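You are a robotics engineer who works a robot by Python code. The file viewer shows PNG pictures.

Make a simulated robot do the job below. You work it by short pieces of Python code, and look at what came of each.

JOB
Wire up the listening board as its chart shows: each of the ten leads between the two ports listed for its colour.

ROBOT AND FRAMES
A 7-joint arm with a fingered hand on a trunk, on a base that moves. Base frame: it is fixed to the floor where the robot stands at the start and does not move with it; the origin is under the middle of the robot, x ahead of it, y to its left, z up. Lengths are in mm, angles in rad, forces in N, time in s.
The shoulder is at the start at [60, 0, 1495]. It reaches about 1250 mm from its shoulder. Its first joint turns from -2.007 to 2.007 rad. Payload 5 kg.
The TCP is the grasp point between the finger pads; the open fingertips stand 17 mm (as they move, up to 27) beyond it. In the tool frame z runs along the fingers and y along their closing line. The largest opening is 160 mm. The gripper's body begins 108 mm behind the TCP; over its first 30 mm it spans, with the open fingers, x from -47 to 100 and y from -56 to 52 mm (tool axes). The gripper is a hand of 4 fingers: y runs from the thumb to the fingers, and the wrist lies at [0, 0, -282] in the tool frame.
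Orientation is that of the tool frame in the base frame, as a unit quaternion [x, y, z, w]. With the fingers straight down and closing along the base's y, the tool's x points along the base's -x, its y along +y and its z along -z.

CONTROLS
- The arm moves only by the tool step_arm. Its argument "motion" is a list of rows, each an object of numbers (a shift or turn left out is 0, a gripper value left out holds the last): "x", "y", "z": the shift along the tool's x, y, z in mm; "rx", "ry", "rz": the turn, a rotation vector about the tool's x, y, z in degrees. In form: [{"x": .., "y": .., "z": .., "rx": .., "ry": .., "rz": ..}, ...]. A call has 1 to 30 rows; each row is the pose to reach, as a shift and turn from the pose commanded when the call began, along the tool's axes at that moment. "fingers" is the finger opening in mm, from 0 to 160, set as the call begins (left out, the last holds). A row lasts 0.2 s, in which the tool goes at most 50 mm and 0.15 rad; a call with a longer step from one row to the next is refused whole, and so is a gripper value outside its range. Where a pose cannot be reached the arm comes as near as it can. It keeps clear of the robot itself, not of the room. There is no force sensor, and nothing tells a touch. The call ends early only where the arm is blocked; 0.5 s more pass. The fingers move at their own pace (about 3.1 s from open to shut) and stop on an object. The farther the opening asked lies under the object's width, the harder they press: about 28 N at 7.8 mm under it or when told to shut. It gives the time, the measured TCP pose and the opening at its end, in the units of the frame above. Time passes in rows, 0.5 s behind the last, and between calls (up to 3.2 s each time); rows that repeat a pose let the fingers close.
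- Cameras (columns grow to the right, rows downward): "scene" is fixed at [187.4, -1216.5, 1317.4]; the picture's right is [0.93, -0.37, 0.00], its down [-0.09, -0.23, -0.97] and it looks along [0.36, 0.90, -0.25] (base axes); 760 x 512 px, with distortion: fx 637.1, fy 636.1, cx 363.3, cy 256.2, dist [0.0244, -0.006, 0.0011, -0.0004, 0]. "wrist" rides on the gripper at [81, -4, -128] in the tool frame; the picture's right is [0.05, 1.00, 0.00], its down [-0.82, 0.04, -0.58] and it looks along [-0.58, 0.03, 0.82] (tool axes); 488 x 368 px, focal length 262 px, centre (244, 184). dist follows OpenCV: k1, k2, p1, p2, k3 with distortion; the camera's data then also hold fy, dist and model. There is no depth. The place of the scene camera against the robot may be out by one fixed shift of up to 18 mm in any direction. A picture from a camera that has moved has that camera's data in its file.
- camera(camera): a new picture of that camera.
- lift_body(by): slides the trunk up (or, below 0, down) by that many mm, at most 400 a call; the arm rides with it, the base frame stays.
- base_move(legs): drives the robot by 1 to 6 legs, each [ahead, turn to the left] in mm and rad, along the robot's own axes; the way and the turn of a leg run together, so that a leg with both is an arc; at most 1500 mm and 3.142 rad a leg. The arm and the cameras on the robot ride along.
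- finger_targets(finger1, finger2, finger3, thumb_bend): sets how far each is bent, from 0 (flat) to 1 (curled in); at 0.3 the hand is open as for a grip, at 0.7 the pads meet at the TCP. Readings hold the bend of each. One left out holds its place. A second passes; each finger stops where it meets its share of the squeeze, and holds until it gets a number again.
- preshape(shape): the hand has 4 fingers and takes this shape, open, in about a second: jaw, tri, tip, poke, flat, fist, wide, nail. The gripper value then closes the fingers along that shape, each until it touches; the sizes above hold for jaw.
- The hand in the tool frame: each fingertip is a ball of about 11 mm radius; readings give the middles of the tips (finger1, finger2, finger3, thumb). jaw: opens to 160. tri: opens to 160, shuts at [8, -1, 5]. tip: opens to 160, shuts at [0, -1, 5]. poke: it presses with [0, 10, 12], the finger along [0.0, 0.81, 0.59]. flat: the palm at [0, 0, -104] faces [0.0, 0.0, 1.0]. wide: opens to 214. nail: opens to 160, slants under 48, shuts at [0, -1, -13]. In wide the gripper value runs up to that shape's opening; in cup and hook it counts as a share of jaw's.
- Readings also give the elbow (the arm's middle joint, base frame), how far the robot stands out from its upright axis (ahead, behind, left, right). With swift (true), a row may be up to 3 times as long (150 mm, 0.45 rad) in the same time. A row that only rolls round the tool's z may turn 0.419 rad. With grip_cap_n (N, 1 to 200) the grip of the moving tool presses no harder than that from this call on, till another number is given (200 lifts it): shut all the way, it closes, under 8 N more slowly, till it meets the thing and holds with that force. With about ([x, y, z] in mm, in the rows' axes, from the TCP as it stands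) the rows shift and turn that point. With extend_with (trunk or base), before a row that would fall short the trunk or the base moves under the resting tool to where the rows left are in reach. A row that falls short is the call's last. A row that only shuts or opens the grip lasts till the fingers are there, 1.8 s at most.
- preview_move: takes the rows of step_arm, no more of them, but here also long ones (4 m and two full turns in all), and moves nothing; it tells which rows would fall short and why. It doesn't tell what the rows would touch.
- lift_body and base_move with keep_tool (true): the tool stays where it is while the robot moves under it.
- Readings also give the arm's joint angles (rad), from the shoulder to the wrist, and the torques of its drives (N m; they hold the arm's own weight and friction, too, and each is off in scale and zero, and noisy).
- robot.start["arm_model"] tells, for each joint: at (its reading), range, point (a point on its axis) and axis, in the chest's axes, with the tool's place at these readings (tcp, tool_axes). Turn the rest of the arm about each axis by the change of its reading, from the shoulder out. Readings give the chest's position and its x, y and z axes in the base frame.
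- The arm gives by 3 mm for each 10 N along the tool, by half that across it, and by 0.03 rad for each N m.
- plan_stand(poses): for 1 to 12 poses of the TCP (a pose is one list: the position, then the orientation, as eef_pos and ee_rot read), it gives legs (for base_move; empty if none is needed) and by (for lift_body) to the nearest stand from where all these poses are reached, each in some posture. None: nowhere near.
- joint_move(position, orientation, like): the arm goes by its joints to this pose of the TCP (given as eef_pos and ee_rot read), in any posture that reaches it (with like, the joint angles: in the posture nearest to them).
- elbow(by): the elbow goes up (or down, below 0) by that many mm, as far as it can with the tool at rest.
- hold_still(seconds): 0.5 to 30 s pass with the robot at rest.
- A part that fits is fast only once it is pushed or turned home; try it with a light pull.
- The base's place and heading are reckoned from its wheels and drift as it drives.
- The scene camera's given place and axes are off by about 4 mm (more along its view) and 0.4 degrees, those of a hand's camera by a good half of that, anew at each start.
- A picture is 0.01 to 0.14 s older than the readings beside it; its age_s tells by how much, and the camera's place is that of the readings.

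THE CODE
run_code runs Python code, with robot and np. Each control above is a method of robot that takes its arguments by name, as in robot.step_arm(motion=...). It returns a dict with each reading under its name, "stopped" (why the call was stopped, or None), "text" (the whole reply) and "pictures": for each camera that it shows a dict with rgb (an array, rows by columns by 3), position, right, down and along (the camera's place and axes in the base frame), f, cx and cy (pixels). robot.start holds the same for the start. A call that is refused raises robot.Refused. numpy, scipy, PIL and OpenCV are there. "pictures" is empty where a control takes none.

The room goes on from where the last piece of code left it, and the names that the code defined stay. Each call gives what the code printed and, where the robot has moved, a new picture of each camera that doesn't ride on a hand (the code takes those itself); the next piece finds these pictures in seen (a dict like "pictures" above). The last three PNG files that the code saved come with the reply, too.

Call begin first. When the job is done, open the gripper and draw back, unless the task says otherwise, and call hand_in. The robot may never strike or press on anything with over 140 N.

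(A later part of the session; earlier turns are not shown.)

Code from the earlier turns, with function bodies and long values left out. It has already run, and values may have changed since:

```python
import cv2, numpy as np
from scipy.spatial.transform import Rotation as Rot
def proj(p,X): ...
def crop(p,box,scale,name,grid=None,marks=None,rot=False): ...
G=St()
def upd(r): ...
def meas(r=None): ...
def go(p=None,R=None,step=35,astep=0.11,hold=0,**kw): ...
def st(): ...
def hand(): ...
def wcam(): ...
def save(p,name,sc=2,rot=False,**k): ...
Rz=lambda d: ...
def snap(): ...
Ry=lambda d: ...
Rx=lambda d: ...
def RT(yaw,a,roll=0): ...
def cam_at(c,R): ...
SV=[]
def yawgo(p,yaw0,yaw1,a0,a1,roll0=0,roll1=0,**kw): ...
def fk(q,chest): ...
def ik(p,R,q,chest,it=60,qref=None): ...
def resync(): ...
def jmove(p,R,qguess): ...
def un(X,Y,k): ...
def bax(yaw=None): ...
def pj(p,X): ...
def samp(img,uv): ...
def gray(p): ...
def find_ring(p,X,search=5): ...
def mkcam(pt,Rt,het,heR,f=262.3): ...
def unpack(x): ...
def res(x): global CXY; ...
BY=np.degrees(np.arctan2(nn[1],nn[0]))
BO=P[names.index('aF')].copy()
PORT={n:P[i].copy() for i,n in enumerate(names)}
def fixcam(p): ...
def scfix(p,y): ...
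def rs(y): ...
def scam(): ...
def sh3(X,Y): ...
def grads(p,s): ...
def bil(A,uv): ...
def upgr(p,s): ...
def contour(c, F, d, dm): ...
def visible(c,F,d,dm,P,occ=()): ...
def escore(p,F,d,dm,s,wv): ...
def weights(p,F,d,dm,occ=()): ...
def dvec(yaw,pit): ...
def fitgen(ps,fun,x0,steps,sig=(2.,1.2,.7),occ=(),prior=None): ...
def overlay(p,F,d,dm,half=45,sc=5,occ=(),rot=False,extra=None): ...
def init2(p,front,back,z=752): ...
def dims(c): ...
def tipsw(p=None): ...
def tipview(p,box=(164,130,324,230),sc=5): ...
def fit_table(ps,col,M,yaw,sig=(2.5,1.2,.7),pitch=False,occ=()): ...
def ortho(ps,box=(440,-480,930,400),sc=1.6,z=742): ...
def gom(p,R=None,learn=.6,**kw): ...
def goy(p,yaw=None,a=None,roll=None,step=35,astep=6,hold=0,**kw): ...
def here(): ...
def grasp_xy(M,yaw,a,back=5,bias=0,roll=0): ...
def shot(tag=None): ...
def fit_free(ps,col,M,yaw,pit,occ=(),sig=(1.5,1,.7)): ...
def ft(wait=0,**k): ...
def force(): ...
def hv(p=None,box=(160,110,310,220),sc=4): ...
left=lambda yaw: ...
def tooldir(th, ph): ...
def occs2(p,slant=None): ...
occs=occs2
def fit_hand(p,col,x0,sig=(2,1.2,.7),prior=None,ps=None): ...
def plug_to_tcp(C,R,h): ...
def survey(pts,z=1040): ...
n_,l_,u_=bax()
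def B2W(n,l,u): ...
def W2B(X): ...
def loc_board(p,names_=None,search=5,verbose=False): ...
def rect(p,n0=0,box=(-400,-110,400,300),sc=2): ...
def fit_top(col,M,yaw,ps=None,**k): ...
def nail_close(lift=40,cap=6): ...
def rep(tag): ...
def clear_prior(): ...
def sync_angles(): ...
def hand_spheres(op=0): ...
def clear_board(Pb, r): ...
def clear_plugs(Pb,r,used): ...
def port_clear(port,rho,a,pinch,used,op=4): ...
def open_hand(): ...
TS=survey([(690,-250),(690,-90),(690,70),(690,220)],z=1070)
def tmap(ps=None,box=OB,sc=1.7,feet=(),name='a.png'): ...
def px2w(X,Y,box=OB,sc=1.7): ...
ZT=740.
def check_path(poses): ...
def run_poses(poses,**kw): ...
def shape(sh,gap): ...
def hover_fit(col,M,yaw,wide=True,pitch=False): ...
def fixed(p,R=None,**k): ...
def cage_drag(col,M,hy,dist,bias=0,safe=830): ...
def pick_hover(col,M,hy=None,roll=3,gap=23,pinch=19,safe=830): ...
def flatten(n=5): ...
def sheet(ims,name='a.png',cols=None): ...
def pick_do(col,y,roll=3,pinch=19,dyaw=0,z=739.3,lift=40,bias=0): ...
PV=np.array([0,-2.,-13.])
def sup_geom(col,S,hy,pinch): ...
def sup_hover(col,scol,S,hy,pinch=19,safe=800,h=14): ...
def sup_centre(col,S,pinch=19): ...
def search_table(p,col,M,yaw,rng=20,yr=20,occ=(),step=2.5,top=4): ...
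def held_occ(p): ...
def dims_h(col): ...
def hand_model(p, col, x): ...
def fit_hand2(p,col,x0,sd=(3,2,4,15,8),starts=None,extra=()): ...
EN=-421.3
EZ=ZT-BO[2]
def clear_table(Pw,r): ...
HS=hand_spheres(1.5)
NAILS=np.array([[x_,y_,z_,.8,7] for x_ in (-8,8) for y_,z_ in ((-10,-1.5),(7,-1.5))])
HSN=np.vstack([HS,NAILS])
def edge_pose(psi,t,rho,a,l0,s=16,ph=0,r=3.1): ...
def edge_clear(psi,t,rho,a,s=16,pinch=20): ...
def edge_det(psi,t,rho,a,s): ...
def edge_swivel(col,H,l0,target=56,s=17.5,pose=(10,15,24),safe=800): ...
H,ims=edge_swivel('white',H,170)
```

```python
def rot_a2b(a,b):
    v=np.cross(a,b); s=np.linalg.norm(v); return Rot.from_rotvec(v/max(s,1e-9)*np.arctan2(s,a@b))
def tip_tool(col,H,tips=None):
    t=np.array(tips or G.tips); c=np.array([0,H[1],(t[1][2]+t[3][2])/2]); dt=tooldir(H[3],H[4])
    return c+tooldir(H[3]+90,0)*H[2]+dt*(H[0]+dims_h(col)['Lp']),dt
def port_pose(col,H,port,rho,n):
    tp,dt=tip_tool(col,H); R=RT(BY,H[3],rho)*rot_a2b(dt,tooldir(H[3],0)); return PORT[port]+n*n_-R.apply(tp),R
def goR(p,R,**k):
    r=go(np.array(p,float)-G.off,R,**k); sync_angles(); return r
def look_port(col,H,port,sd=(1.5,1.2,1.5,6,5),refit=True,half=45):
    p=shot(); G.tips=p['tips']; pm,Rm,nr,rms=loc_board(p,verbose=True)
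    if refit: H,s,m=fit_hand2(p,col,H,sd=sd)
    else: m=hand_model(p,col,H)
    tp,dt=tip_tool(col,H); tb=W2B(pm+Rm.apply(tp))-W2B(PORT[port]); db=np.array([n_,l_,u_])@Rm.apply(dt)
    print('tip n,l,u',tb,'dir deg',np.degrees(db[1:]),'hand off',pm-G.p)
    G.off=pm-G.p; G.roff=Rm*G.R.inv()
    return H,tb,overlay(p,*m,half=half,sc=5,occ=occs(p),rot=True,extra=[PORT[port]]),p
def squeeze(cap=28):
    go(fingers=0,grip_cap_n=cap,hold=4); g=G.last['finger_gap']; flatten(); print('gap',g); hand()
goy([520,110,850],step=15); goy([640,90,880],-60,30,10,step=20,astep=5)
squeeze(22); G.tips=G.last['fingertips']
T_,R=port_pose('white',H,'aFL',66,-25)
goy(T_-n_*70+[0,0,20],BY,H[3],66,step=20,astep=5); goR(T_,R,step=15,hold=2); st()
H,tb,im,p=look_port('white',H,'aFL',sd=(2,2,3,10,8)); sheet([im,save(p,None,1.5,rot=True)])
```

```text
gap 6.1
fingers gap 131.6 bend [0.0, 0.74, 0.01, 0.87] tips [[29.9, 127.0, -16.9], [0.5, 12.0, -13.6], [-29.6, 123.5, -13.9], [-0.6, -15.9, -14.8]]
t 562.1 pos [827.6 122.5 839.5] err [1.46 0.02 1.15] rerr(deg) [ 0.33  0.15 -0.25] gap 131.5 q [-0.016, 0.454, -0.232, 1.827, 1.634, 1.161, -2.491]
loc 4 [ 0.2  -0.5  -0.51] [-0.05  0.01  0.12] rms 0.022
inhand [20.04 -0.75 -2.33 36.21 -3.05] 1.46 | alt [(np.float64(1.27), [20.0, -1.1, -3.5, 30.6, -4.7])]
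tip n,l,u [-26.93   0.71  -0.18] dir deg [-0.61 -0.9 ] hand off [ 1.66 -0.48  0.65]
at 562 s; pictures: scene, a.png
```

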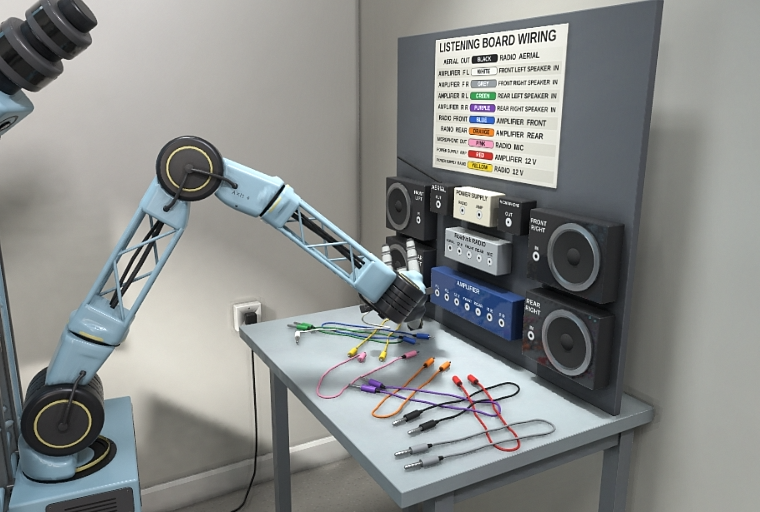

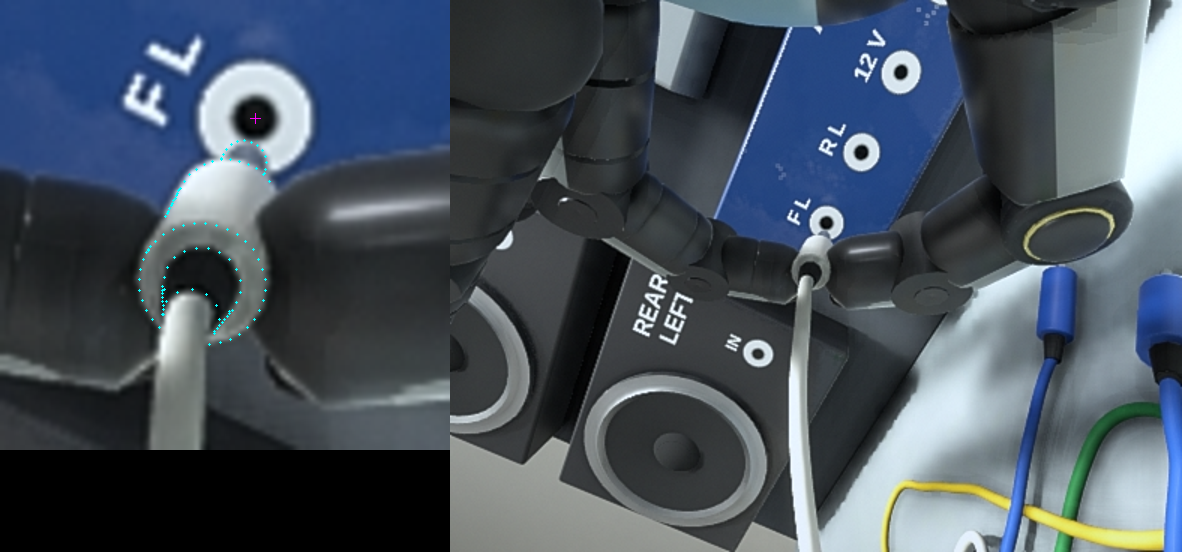

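```python
print(port_clear('aFL',66,H[3],H[0],[]))
def wrench(t0):
    q=G.last['joint angles']; pc,Rc,ps,ax=fk(q,np.array(G.last['chest position'])); J=np.vstack([np.cross(ax,pc-ps).T/1000,ax.T])
    W=np.diag(1/np.array([1,1.2,1,.6,.25,.25,.12])); A=W@J.T[:,:3]
    return np.array([n_,l_,u_])@np.linalg.lstsq(A,W@(force()-t0),rcond=None)[0]
def approach(col,H,port,rho,n):
    T_,R=port_pose(col,H,port,rho,n); goR(T_,R,step=6,hold=2); return look_port(col,H,port)
H,tb,im,p=approach('white',H,'aFL',66,-4); ims=[im]
def push(col,H,port,rho,ns,fmax=6):
    t0=force(); out=[]
    for n in ns:
        T_,R=port_pose(col,H,port,rho,n); goR(T_,R,step=3,hold=1); e=np.array([n_,l_,u_])@(meas()[0]-T_)
        print(n,'lag',e,'F',wrench(t0).round(0),'rot',np.degrees((meas()[1]*G.R.inv()).as_rotvec()).round(1))
        if e[0]<-fmax: return False
    return True
push('white',H,'aFL',66,[-1,2,5,10,16,22,25,27,29],fmax=3)
H2,tb,im,p=look_port('white',H,'aFL'); ims.append(im); ims.append(save(p,None,1.5,rot=True)); sheet(ims)
```

```text
(np.float64(10.189394355901403), 99)
loc 3 [ 0.52 -2.41  0.4 ] [-0.01 -0.01  0.02] rms 0.008
inhand [19.89 -0.69 -2.43 35.98 -2.78] 1.49 | alt [(np.float64(1.35), [19.8, -1.1, -3.5, 30.8, -4.8])]
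tip n,l,u [-4.28 -1.73  1.35] dir deg [-0.17  0.45] hand off [ 1.74 -2.    1.59]
-1 lag [-0.25  0.7  -1.81] F [-1. -1.  1.] rot [ 0.1 -0.1  0.2]
2 lag [-1.74  0.73 -0.61] F [-1. -1.  0.] rot [ 0.1 -0.1  0.2]
5 lag [ 0.34  1.16 -0.91] F [-1. -0. -0.] rot [ 0.1 -0.1  0.2]
10 lag [-0.54  2.91 -1.81] F [ 2. -0.  0.] rot [ 0.2 -0.2  0.4]
16 lag [-2.51  1.14 -0.11] F [ 3. -0. -0.] rot [ 0.3 -0.1  0.4]
22 lag [-3.04  0.53 -1.31] F [ 8. -1.  0.] rot [ 0.3 -0.1  0.4]
loc 3 [-0.34  0.06  0.63] [-0.12 -0.01 -0.11] rms 0.027
inhand [19.26 -0.47 -2.77 33.69 -2.2 ] 1.49 | alt [(np.float64(1.01), [20.2, -0.6, -4.1, 39.7, -1.2])]
tip n,l,u [17.9  -0.96  0.93] dir deg [-1.53  1.6 ] hand off [-1.68 -1.76  0.91]
at 568 s; pictures: scene, a.png
```

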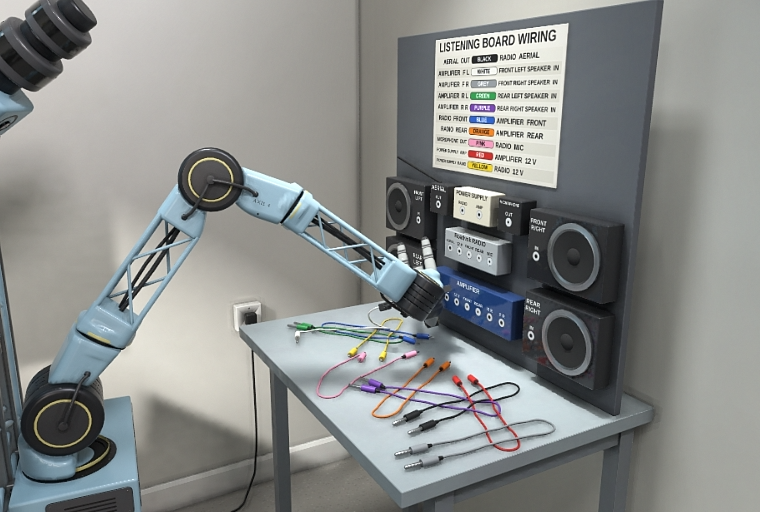

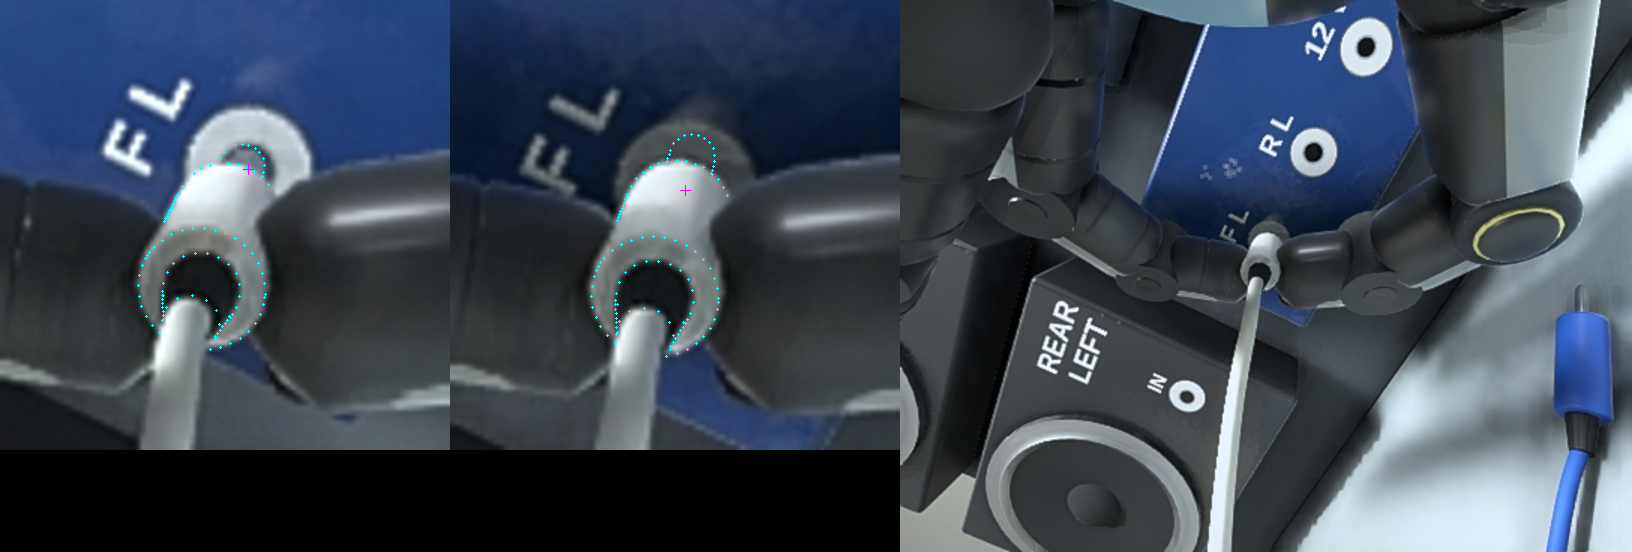

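```python
G.off=np.array([1.5,-1.2,1.]); t00=None
def push(col,H,port,rho,ns,fmax=6,t0=None,Fmax=30):
    t0=force() if t0 is None else t0
    for n in ns:
        T_,R=port_pose(col,H,port,rho,n); goR(T_,R,step=3,hold=1); e=np.array([n_,l_,u_])@(meas()[0]-T_); F=wrench(t0)
        print(n,'lag',e.round(1),'F',F.round(0),'rot',np.degrees((meas()[1]*G.R.inv()).as_rotvec()).round(1))
        if e[0]<-fmax or F[0]>Fmax: return False
    return True
def peek(col,H,port):
    off=G.off.copy(); r=look_port(col,H,port,sd=(3,1.2,1.5,6,5)); G.off=off; return r
ims=[]
for ns in ([24,26],[28,30],[32,34]):
    ok=push('white',H,'aFL',66,ns,fmax=8); H2,tb,im,p=peek('white',H,'aFL'); ims.append(im)
    if not ok: break
sheet(ims)
```

```text
24 lag [-4.7  0.4  0.4] F [0. 0. 0.] rot [ 0.3 -0.1  0.3]
26 lag [-2.8 -0.1  0.4] F [-1.  0.  1.] rot [ 0.3 -0.1  0.3]
loc 3 [-0.66 -0.07 -0.45] [-0.02  0.   -0.04] rms 0.032
inhand [19.21 -0.52 -2.57 34.58 -2.78] 1.5 | alt [(np.float64(1.21), [18.5, -0.2, -4.0, 29.9, -1.1])]
tip n,l,u [21.57 -1.41  0.81] dir deg [-1.06  0.73] hand off [-1.92 -1.64  0.94]
28 lag [-2.7  1.   1.1] F [-1. -1.  1.] rot [ 0.3 -0.1  0.3]
30 lag [-2.7  0.4  0. ] F [0. 0. 1.] rot [ 0.3 -0.1  0.3]
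loc 3 [ 0.29 -0.35  0.37] [-0.04 -0.   -0.1 ] rms 0.023
inhand [18.94 -0.53 -2.31 34.69 -3.19] 1.52 | alt [(np.float64(1.29), [18.2, -1.1, -3.8, 29.7, -5.3])]
tip n,l,u [26.3  -1.12  0.79] dir deg [-1.18  0.31] hand off [-0.97 -1.43  1.39]
32 lag [-4.4  0.8  0.2] F [-0. -1.  0.] rot [ 0.3 -0.1  0.3]
34 lag [-6.   0.8  0.1] F [ 5. -1.  0.] rot [ 0.3 -0.1  0.3]
loc 3 [ 1.49 -0.54  0.  ] [-0.01  0.   -0.12] rms 0.01
inhand [18.07 -0.55 -2.65 34.45 -3.23] 1.49 | alt []
tip n,l,u [27.55 -1.26  0.58] dir deg [-1.44  0.36] hand off [-3.04 -1.6   1.15]
at 571 s; pictures: scene, a.png
```

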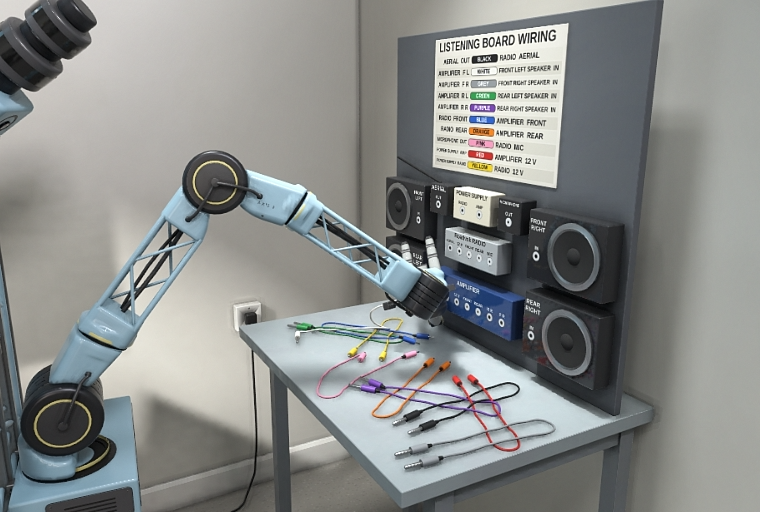

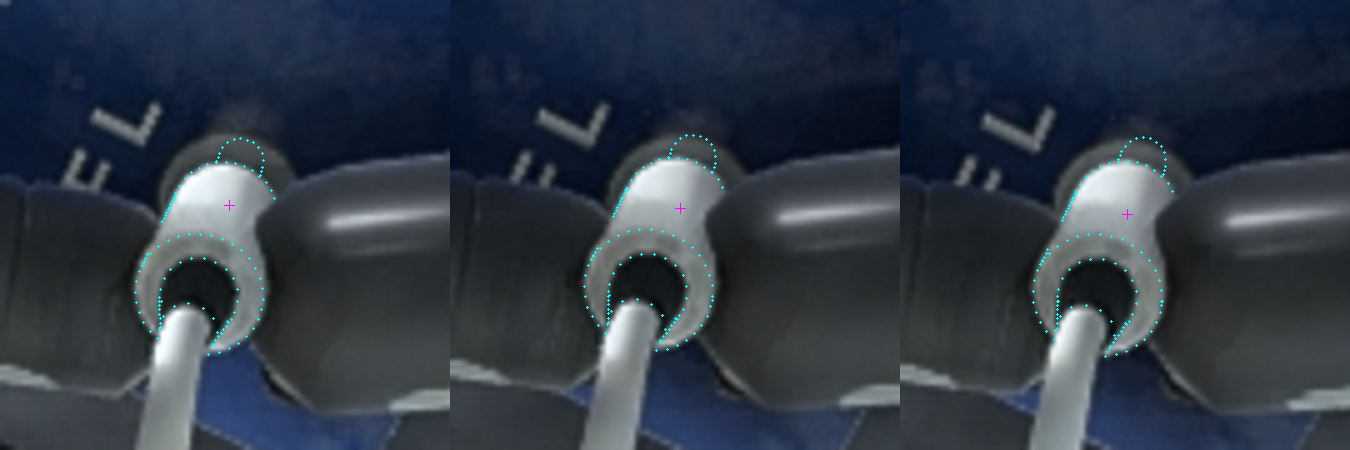

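```python
ims=[]; t0=force()
for ns in ([36],[38]):
    ok=push('white',H,'aFL',66,ns,fmax=11,t0=t0); H2,tb,im,p=peek('white',H2,'aFL'); ims.append(im); hand()
sc=scam(); c=proj(sc,PORT['aFL']); ims.append(crop(sc,(c[0]-45,c[1]-40,c[0]+30,c[1]+35),6,None))
sheet(ims)
```

```text
36 lag [-6.7  1.1  0.2] F [5. 1. 0.] rot [ 0.3 -0.  -0.1]
loc 3 [ 0.72 -0.66 -0.27] [-0.07 -0.    0.01] rms 0.009
inhand [17.72 -0.46 -2.91 34.62 -2.99] 1.47 | alt [(np.float64(1.3), [17.1, -1.1, -4.3, 30.3, -5.4])]
tip n,l,u [27.62 -1.16  0.65] dir deg [-1.39  0.43] hand off [-4.6  -1.55  0.97]
fingers gap 130.9 bend [0.0, 0.74, 0.0, 0.88] tips [[29.9, 127.0, -16.9], [0.5, 12.0, -13.6], [-30.1, 125.4, -14.5], [0.3, -16.0, -16.5]]
38 lag [-5.7  0.7  0.7] F [ 8. -0.  2.] rot [ 0.2 -0.1 -0.2]
loc 3 [-1.14 -0.26 -1.01] [0.05 0.01 0.01] rms 0.002
inhand [16.47 -0.45 -3.38 34.83 -3.1 ] 1.46 | alt [(np.float64(1.28), [16.7, -0.9, -4.6, 30.4, -5.0])]
tip n,l,u [27.62 -1.23  0.5 ] dir deg [-1.33  0.32] hand off [-5.35 -1.37  0.74]
fingers gap 130.4 bend [0.0, 0.74, 0.0, 0.88] tips [[29.9, 127.0, -16.9], [0.5, 12.0, -13.6], [-30.1, 125.4, -14.5], [0.3, -16.0, -16.5]]
at 572 s; pictures: scene, a.png
```

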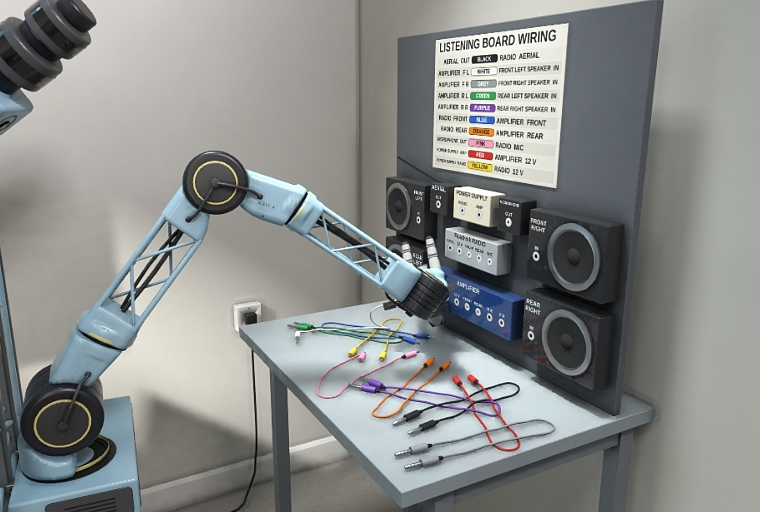

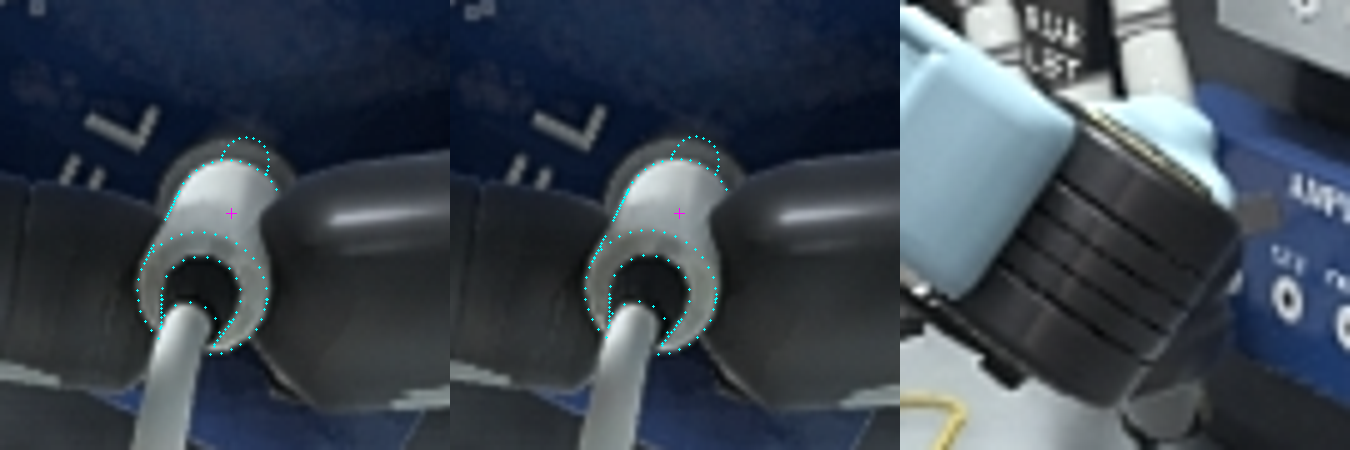

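```python
def release(back=5,out=70,gap=23):
    go(G.p-n_*back,step=4,hold=1); go(fingers=gap,grip_cap_n=200,hold=3); hand()
    go(G.p-n_*out,step=8,hold=2)
release(back=5)
p=shot(); loc_board(p,verbose=True)
def fit_seated(ps,col,port,n0=0,occ=()):
    dm=dims(col)
    def fun(x): 
        d=n_+l_*np.radians(x[3])+u_*np.radians(x[4]); d/=np.linalg.norm(d); return PORT[port]+n_*x[0]+l_*x[1]+u_*x[2],d,dict(dm,Lp=2,rp=.5)
    x,s=fitgen(ps,fun,[n0,0,0,0,0],[1,.2,.2,.5,.5],sig=(1.5,1,.7),occ=occ,prior=lambda x:(x[1]/.3)**2+(x[2]/.3)**2+(x[3]/1.5)**2+(x[4]/1.5)**2); return x,s,fun(x)
x_,s,m=fit_seated([p],'white','aFL'); print(x_,s)
sc=scam(); c=proj(sc,PORT['aFL'])
sheet([overlay(p,*m,half=40,sc=6,rot=True),save(p,None,1.3,rot=True)])
```

```text
nail gap 23.6 bend [0.01, 0.7, 0.01, 0.54] tips [[29.7, 124.6, -14.5], [-0.2, 23.1, -11.6], [-30.4, 124.8, -14.1], [0.2, -24.5, -13.9]]
loc 3 [ 0.02 -0.49  0.77] [-0.06 -0.03 -0.04] rms 0.007
[ 0.78 -0.03  0.06 -1.02 -0.25] 1.166486917756242
at 577 s; pictures: scene, a.png
```

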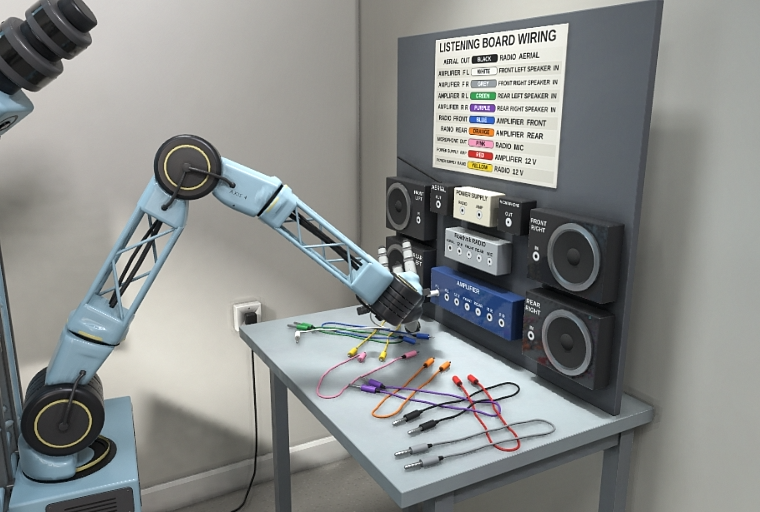

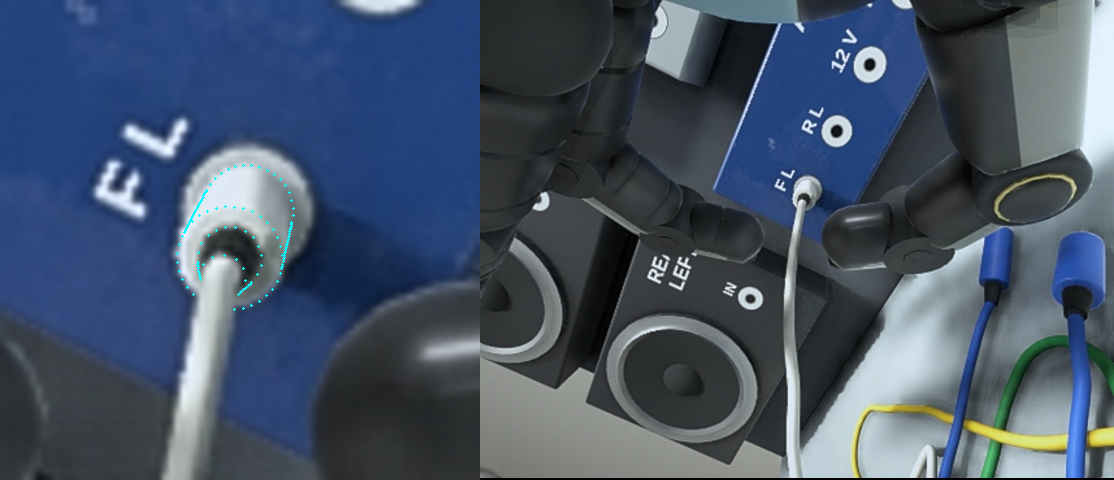

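```python
def leave(z=980,x=690):
    goy(here()-n_*50+[0,0,40],step=15); goy([x,here()[1],max(z,here()[2])],BY,20,0,step=25)
leave(); upd(robot.preshape(shape='wide'))
def full_survey(pts=((700,250),(700,100),(700,-60),(700,-230)),z=1090):
    global TS
    TS=survey(pts,z=z); return TS
full_survey(); 
tmap(name='a.png')
```

```text
Traceback (most recent call last):
  File "code33", line 5, in survey
    goy(cam_at([*xy_,z],R),-180,-35,0,hold=2); out.append(shot('tab'))
    ~~~^^^^^^^^^^^^^^^^^^^^^^^^^^^^^^^^^^^^^^
  File "code20", line 11, in goy
    r=run_poses(ps+[ps[-1]]*hold,**kw); G.yaw,G.a,G.roll=yaw,a,roll
  File "code48", line 11, in run_poses
    if (G.R.inv()*poses[-1][1]).magnitude()>.15 or np.linalg.norm(poses[-1][0]-G.p)>80: check_path(poses)
                                                                                        ~~~~~~~~~~^^^^^^^
  File "code48", line 8, in check_path
    if not t.startswith('every row'): raise RuntimeError('preview: '+t[:400])
                                      ^^^^^^^^^^^^^^^^^^^^^^^^^^^^^^^^^^^^^^^
RuntimeError: preview: would fall short: row 28, 29, 30 (row 28: the arm would meet the robot's body; short by 2.0 mm and 0.89 rad; another posture of the arm reaches the last pose; with extend_with the robot looks for a place from which the rows are in reach)
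fingertips at the last pose, as now bent (base frame): [[727.0, 130.0, 961.0], [701.0, 132.0, 946.0], [675.0, 127.0, 931.0], [699.0, 362.0, 949.0]]
at 582 s; pictures: scene
```

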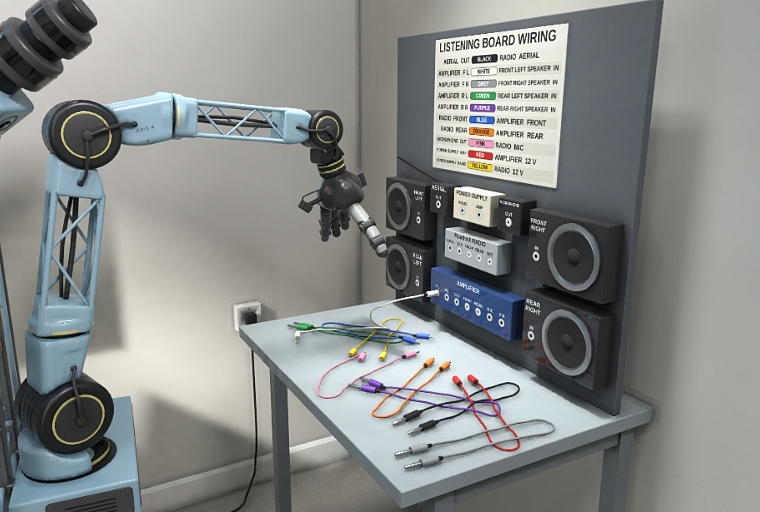

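```python
def full_survey(pts=((720,-230),(720,-60),(720,100),(720,250)),z=1070):
    global TS
    if G.last['shape']!='wide': upd(robot.preshape(shape='wide'))
    if abs(G.yaw+180)>30: goy([690,0,950],-180,-10,0)
    TS=survey(pts,z=z); return TS
full_survey(); st(); print(G.last['elbow'])
tmap(name='a.png')
```

```text
Traceback (most recent call last):
  File "code63", line 5, in full_survey
    if abs(G.yaw+180)>30: goy([690,0,950],-180,-10,0)
                          ~~~^^^^^^^^^^^^^^^^^^^^^^^^
  File "code20", line 11, in goy
    r=run_poses(ps+[ps[-1]]*hold,**kw); G.yaw,G.a,G.roll=yaw,a,roll
  File "code48", line 11, in run_poses
    if (G.R.inv()*poses[-1][1]).magnitude()>.15 or np.linalg.norm(poses[-1][0]-G.p)>80: check_path(poses)
                                                                                        ~~~~~~~~~~^^^^^^^
  File "code48", line 8, in check_path
    if not t.startswith('every row'): raise RuntimeError('preview: '+t[:400])
                                      ^^^^^^^^^^^^^^^^^^^^^^^^^^^^^^^^^^^^^^^
RuntimeError: preview: would fall short: row 30 (row 30: the arm would meet the robot's body; short by 2.0 mm and 1.728 rad; another posture of the arm reaches the last pose; with extend_with the robot looks for a place from which the rows are in reach)
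fingertips at the last pose, as now bent (base frame): [[718.0, -115.0, 960.0], [688.0, -116.0, 959.0], [659.0, -117.0, 954.0], [687.0, 121.0, 965.0]]
at 584 s; pictures: scene
```

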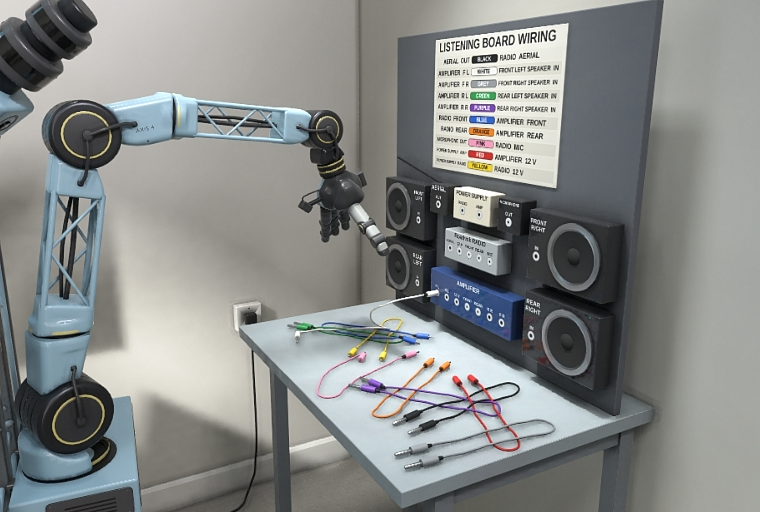

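```python
def rows_for(poses,p0=None,R0=None):
    p0=G.p if p0 is None else p0; R0=G.R if R0 is None else R0
    out=[];prev=np.zeros(3)
    for p,R in poses:
        d=R0.inv().apply(np.array(p)-p0); rv=np.degrees((R0.inv()*R).as_rotvec()); a=np.linalg.norm(rv)
        if a>1e-6:
            alt=rv*(a-360)/a
            if np.linalg.norm(alt-prev)<np.linalg.norm(rv-prev): rv=alt
        prev=rv; out.append(dict(x=float(d[0]),y=float(d[1]),z=float(d[2]),rx=float(rv[0]),ry=float(rv[1]),rz=float(rv[2])))
    return out
full_survey(); st(); print(G.last['elbow'])
tmap(name='a.png')
```

```text
t 601.2 pos [725.3 247.7 921.1] err [-0.22  0.73  2.7 ] rerr(deg) [ 0.25 -0.02 -0.04] gap 204.2 q [-0.487, 0.131, -0.037, 1.74, -0.368, 0.74, 2.231]
[157.9, 48.2, 1245.6]
at 601 s; pictures: scene, a.png
```

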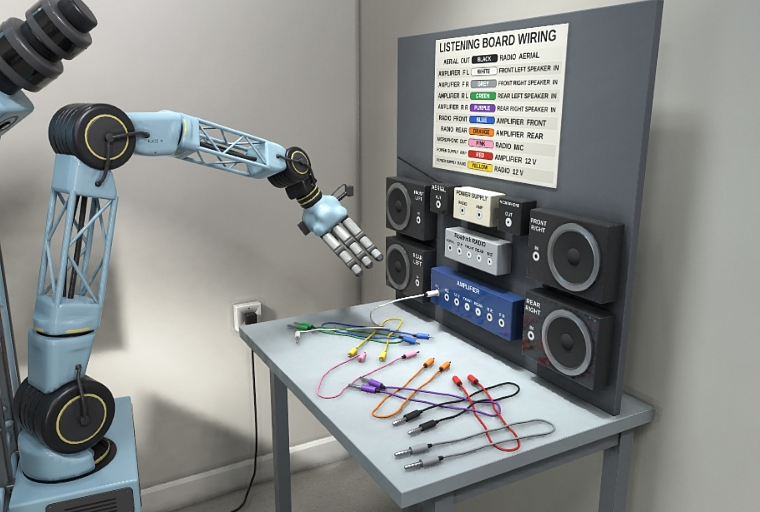

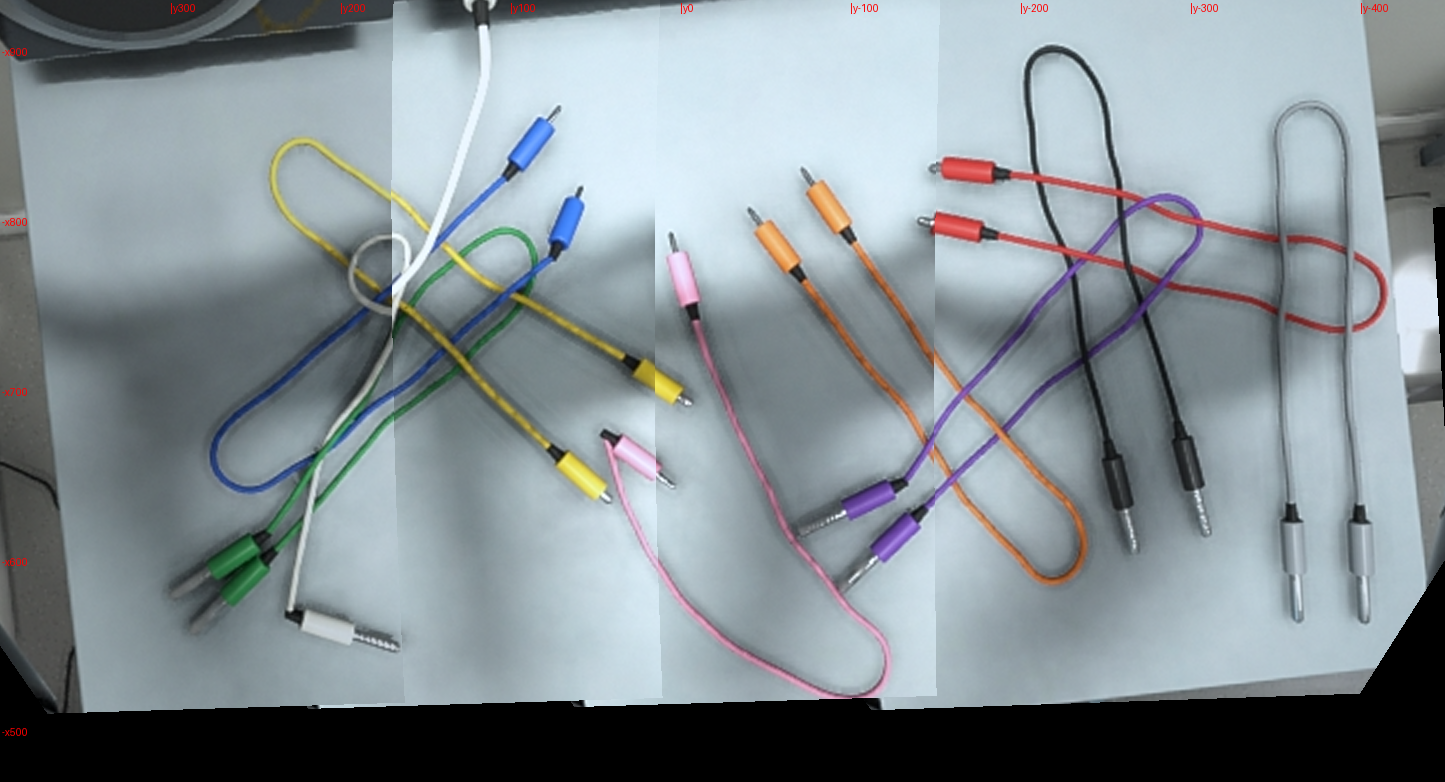

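```python
G1,s1,m1,p1=fit_top('green',px2w(233,556),122); G2,s2,m2,p2=fit_top('green',px2w(245,582),135); W2,s3,m3,p3=fit_top('white',px2w(327,627),-105); print(G1,s1,G2,s2,W2,s3)
hy=G1[2]-180+4; L=left(hy)
goy([640,230,900],hy,0,0); shape('tip',110); hand()
tt_=np.array(G.last['fingertips'][3]); R=RT(hy,0,0)
def thumb_at(X): return np.array(X)-R.apply(tt_)
c0=np.r_[G1[:2],0]-L*5
goy(thumb_at(c0+[0,0,800]),step=20); goy(thumb_at(c0+[0,0,775]),step=10,hold=1)
path=[(0,763.3),(5,763.6),(10,763.8),(15,763.8),(20,763.4),(26,762.6),(31,761.8)]
ps=[(thumb_at(c0+L*d_+[0,0,z])-G.off,R) for d_,z in path]
run_poses([ps[0]]*2+ps[1:]+[ps[-1]]); print(meas()[0]-G.p-G.off)
go(G.p+[0,0,30],step=10); goy([*(G1[:2]+L[:2]*10),810],hold=2); p=shot()
y1,s,m=search_table(p,'green',G1[:2]+L[:2]*12,G1[2],rng=10,occ=occs(p)); print(y1,s)
sheet([overlay(p,*m,half=70,sc=4,rot=True),save(p,None,1.5,rot=True)])
```

```text
[604.35 262.65 123.68] 1.1923706682083377 [591.78 256.87 129.68] 0.9840308387637688 [ 562.78  209.13 -108.7 ] 1.128873834029843
tip gap 109.7 bend [0.02, 0.43, 0.03, 0.43] tips [[30.0, 123.6, -15.0], [0.5, 65.2, 6.7], [-29.9, 121.6, -11.6], [0.7, -67.7, 4.1]]
[-0.14 -0.36  1.9 ]
[614.71 270.1  109.82] 0.98369664622806
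at 619 s; pictures: scene, a.png
```

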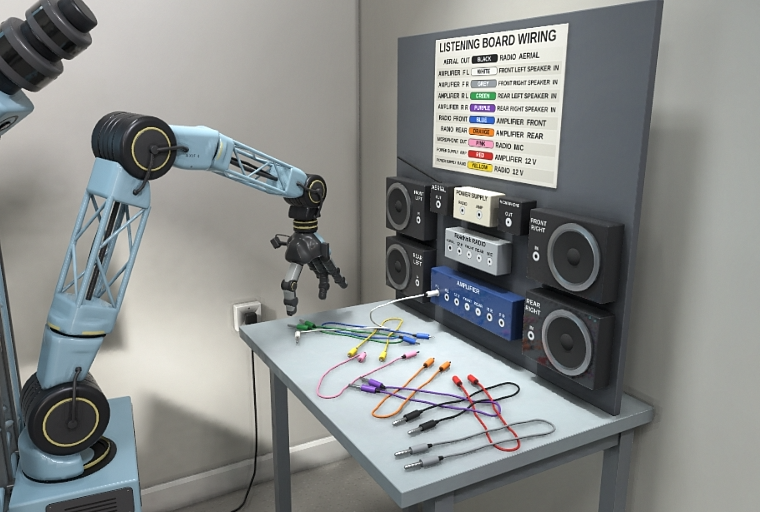

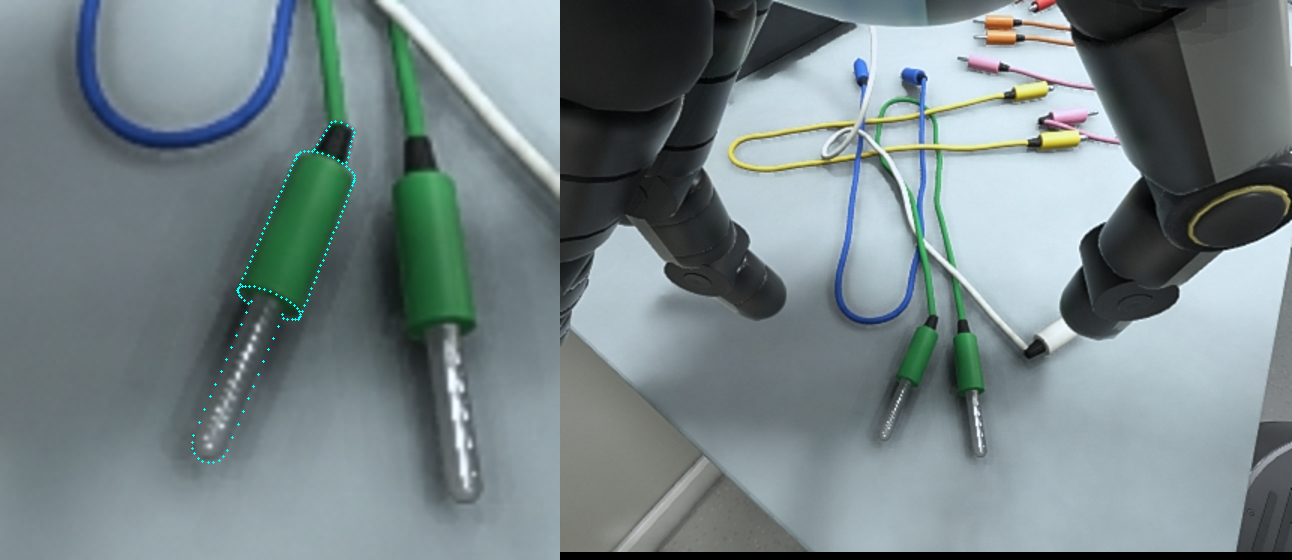

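```python
def slide(col,M,hy,vec,fwd=0,bias=0,dyaw=0,grip=10,safe=830):
    goy([*here()[:2],max(safe,here()[2])]); shape('tip',20)
    def cc(M): return np.r_[M[:2],0]+dvec(M[2],0)*fwd+left(hy)*(1.2+bias)
    c=cc(M); goy([*c[:2],safe],hy,0,0); goy([*c[:2],785],step=15,hold=2)
    y,s,im,p=hover_fit(col,M,M[2],wide=False); assert s>.6 and np.linalg.norm(y[:2]-M[:2])<6
    c=cc(y); goy([*c[:2],769],step=10,hold=1); fixed([*c[:2],760.],step=5,hold=1); print('down',meas()[0]-[*c[:2],760])
    go(G.p-left(hy)*bias+[0,0,.001],fingers=grip,grip_cap_n=200,hold=2); hand()
    go(G.p+np.r_[vec,0],RT(hy+dyaw,0,0),step=6,astep=.06,hold=1); G.yaw=hy+dyaw
    go(fingers=21,hold=2); go(G.p+[0,0,30],step=10,hold=1); p=shot()
    y2,s,m=search_table(p,col,y[:2]+vec,y[2]+dyaw,rng=15,yr=30,occ=occs(p)); print('now',y2,round(s,2))
    return y2,[overlay(p,*m,half=60,sc=4,rot=True),save(p,None,1.4,rot=True)]
G1,ims=slide('green',y1,y1[2]-180,np.array([5.,52.]),fwd=5,bias=3,dyaw=15); sheet(ims)
```

```text
hover green [615.75 269.79 109.44] 1.03 moved [ 1.03 -0.32]
down [-1.13 -0.43  0.5 ]
tip gap 11.3 bend [0.07, 0.7, 0.06, 0.67] tips [[30.1, 117.0, -8.1], [-0.3, 10.7, 3.9], [-29.9, 119.0, -11.2], [0.2, -16.5, 2.7]]
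now [628.55 309.09 120.18] 0.55
at 632 s; pictures: scene, a.png
```

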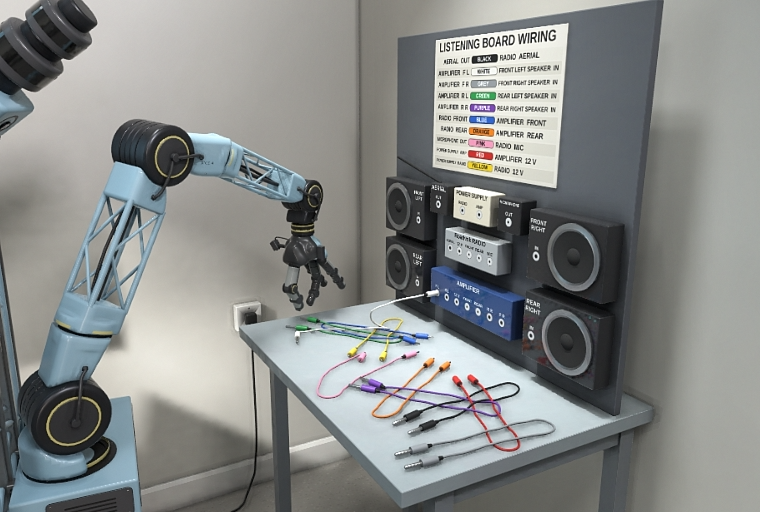

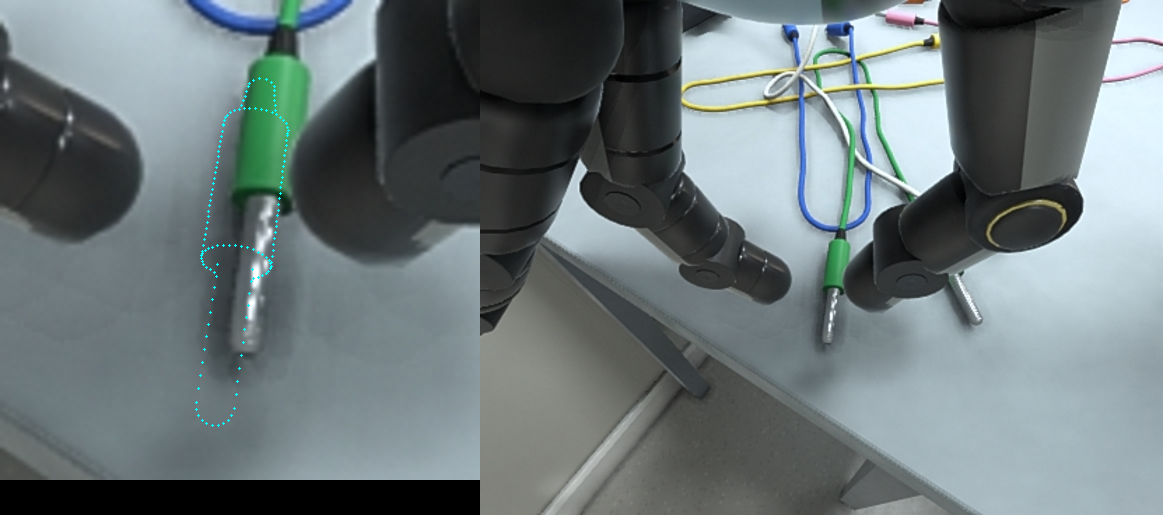

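```python
HUE=dict(green=(65,14,70),blue=(109,8,110),orange=(13,6,100),yellow=(27,7,80),red=(178,6,110),pink=(166,8,45),purple=(134,9,80))
def rect_table(p,c,half=70,sc=2,z=748):
    xs=c[0]+np.arange(half,-half,-1/sc);ys=c[1]+np.arange(half,-half,-1/sc);X,Y=np.meshgrid(xs,ys,indexing='ij');uv=pj(p,np.stack([X,Y,np.full_like(X,z)],-1)).astype(np.float32)
    return cv2.remap(p['rgb'],uv[...,0],uv[...,1],cv2.INTER_LINEAR),X,Y
def cmask(img,col):
    h,s,v=cv2.split(cv2.cvtColor(img,cv2.COLOR_RGB2HSV)); h0,dh,sm=HUE[col]; return (np.abs((h.astype(int)-h0+90)%180-90)<=dh)&(s>sm)&(v>25)
def detect(p,col,c,half=70):
    img,X,Y=rect_table(p,c,half); m=cv2.morphologyEx(cmask(img,col).astype(np.uint8),cv2.MORPH_CLOSE,np.ones((5,5),np.uint8))
    m=cv2.morphologyEx(m,cv2.MORPH_OPEN,cv2.getStructuringElement(cv2.MORPH_ELLIPSE,(19,19))); n,lab=cv2.connectedComponents(m); out=[]
    for k in range(1,n):
        P=np.c_[X[lab==k],Y[lab==k]]
        if len(P)<500: continue
        M=P.mean(0); v=np.linalg.svd(P-M,full_matrices=False)[2][0]; yw=np.degrees(np.arctan2(v[1],v[0]))
        out.append(max((fit_table([p],col,M,y_,occ=occs(p) if 'tips' in p else ()) for y_ in (yw,yw+180)),key=lambda o:o[1]))
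    out.sort(key=lambda o:np.linalg.norm(o[0][:2]-np.array(c[:2]))); return out
def wrapyaw(y): return (y-85)%360-275
D=detect(SV[-1],'green',G1); print([(d[0],round(d[1],2)) for d in D]); G1=D[0][0]; G1[2]=wrapyaw(G1[2])
def pick_foot(M,roll=3,pinch=19,dyaw=0,bias=0):
    hy=M[2]+dyaw; R=RT(hy,0,roll); c=np.r_[M[:2],0]-dvec(M[2],0)*(pinch-15)-R.apply([0,-1.5,-8])+left(hy)*bias; return np.r_[c[:2],739.3],R,8
goy([650,250,900]); full_survey(pts=((650,120),(650,270)),z=1040)
BX=(470,0,830,400)
tmap(box=BX,sc=2.6,feet=[pick_foot(G1)])
```

```text
[(array([631.98, 296.25, -59.82]), np.float64(1.11))]
at 643 s; pictures: scene, a.png
```

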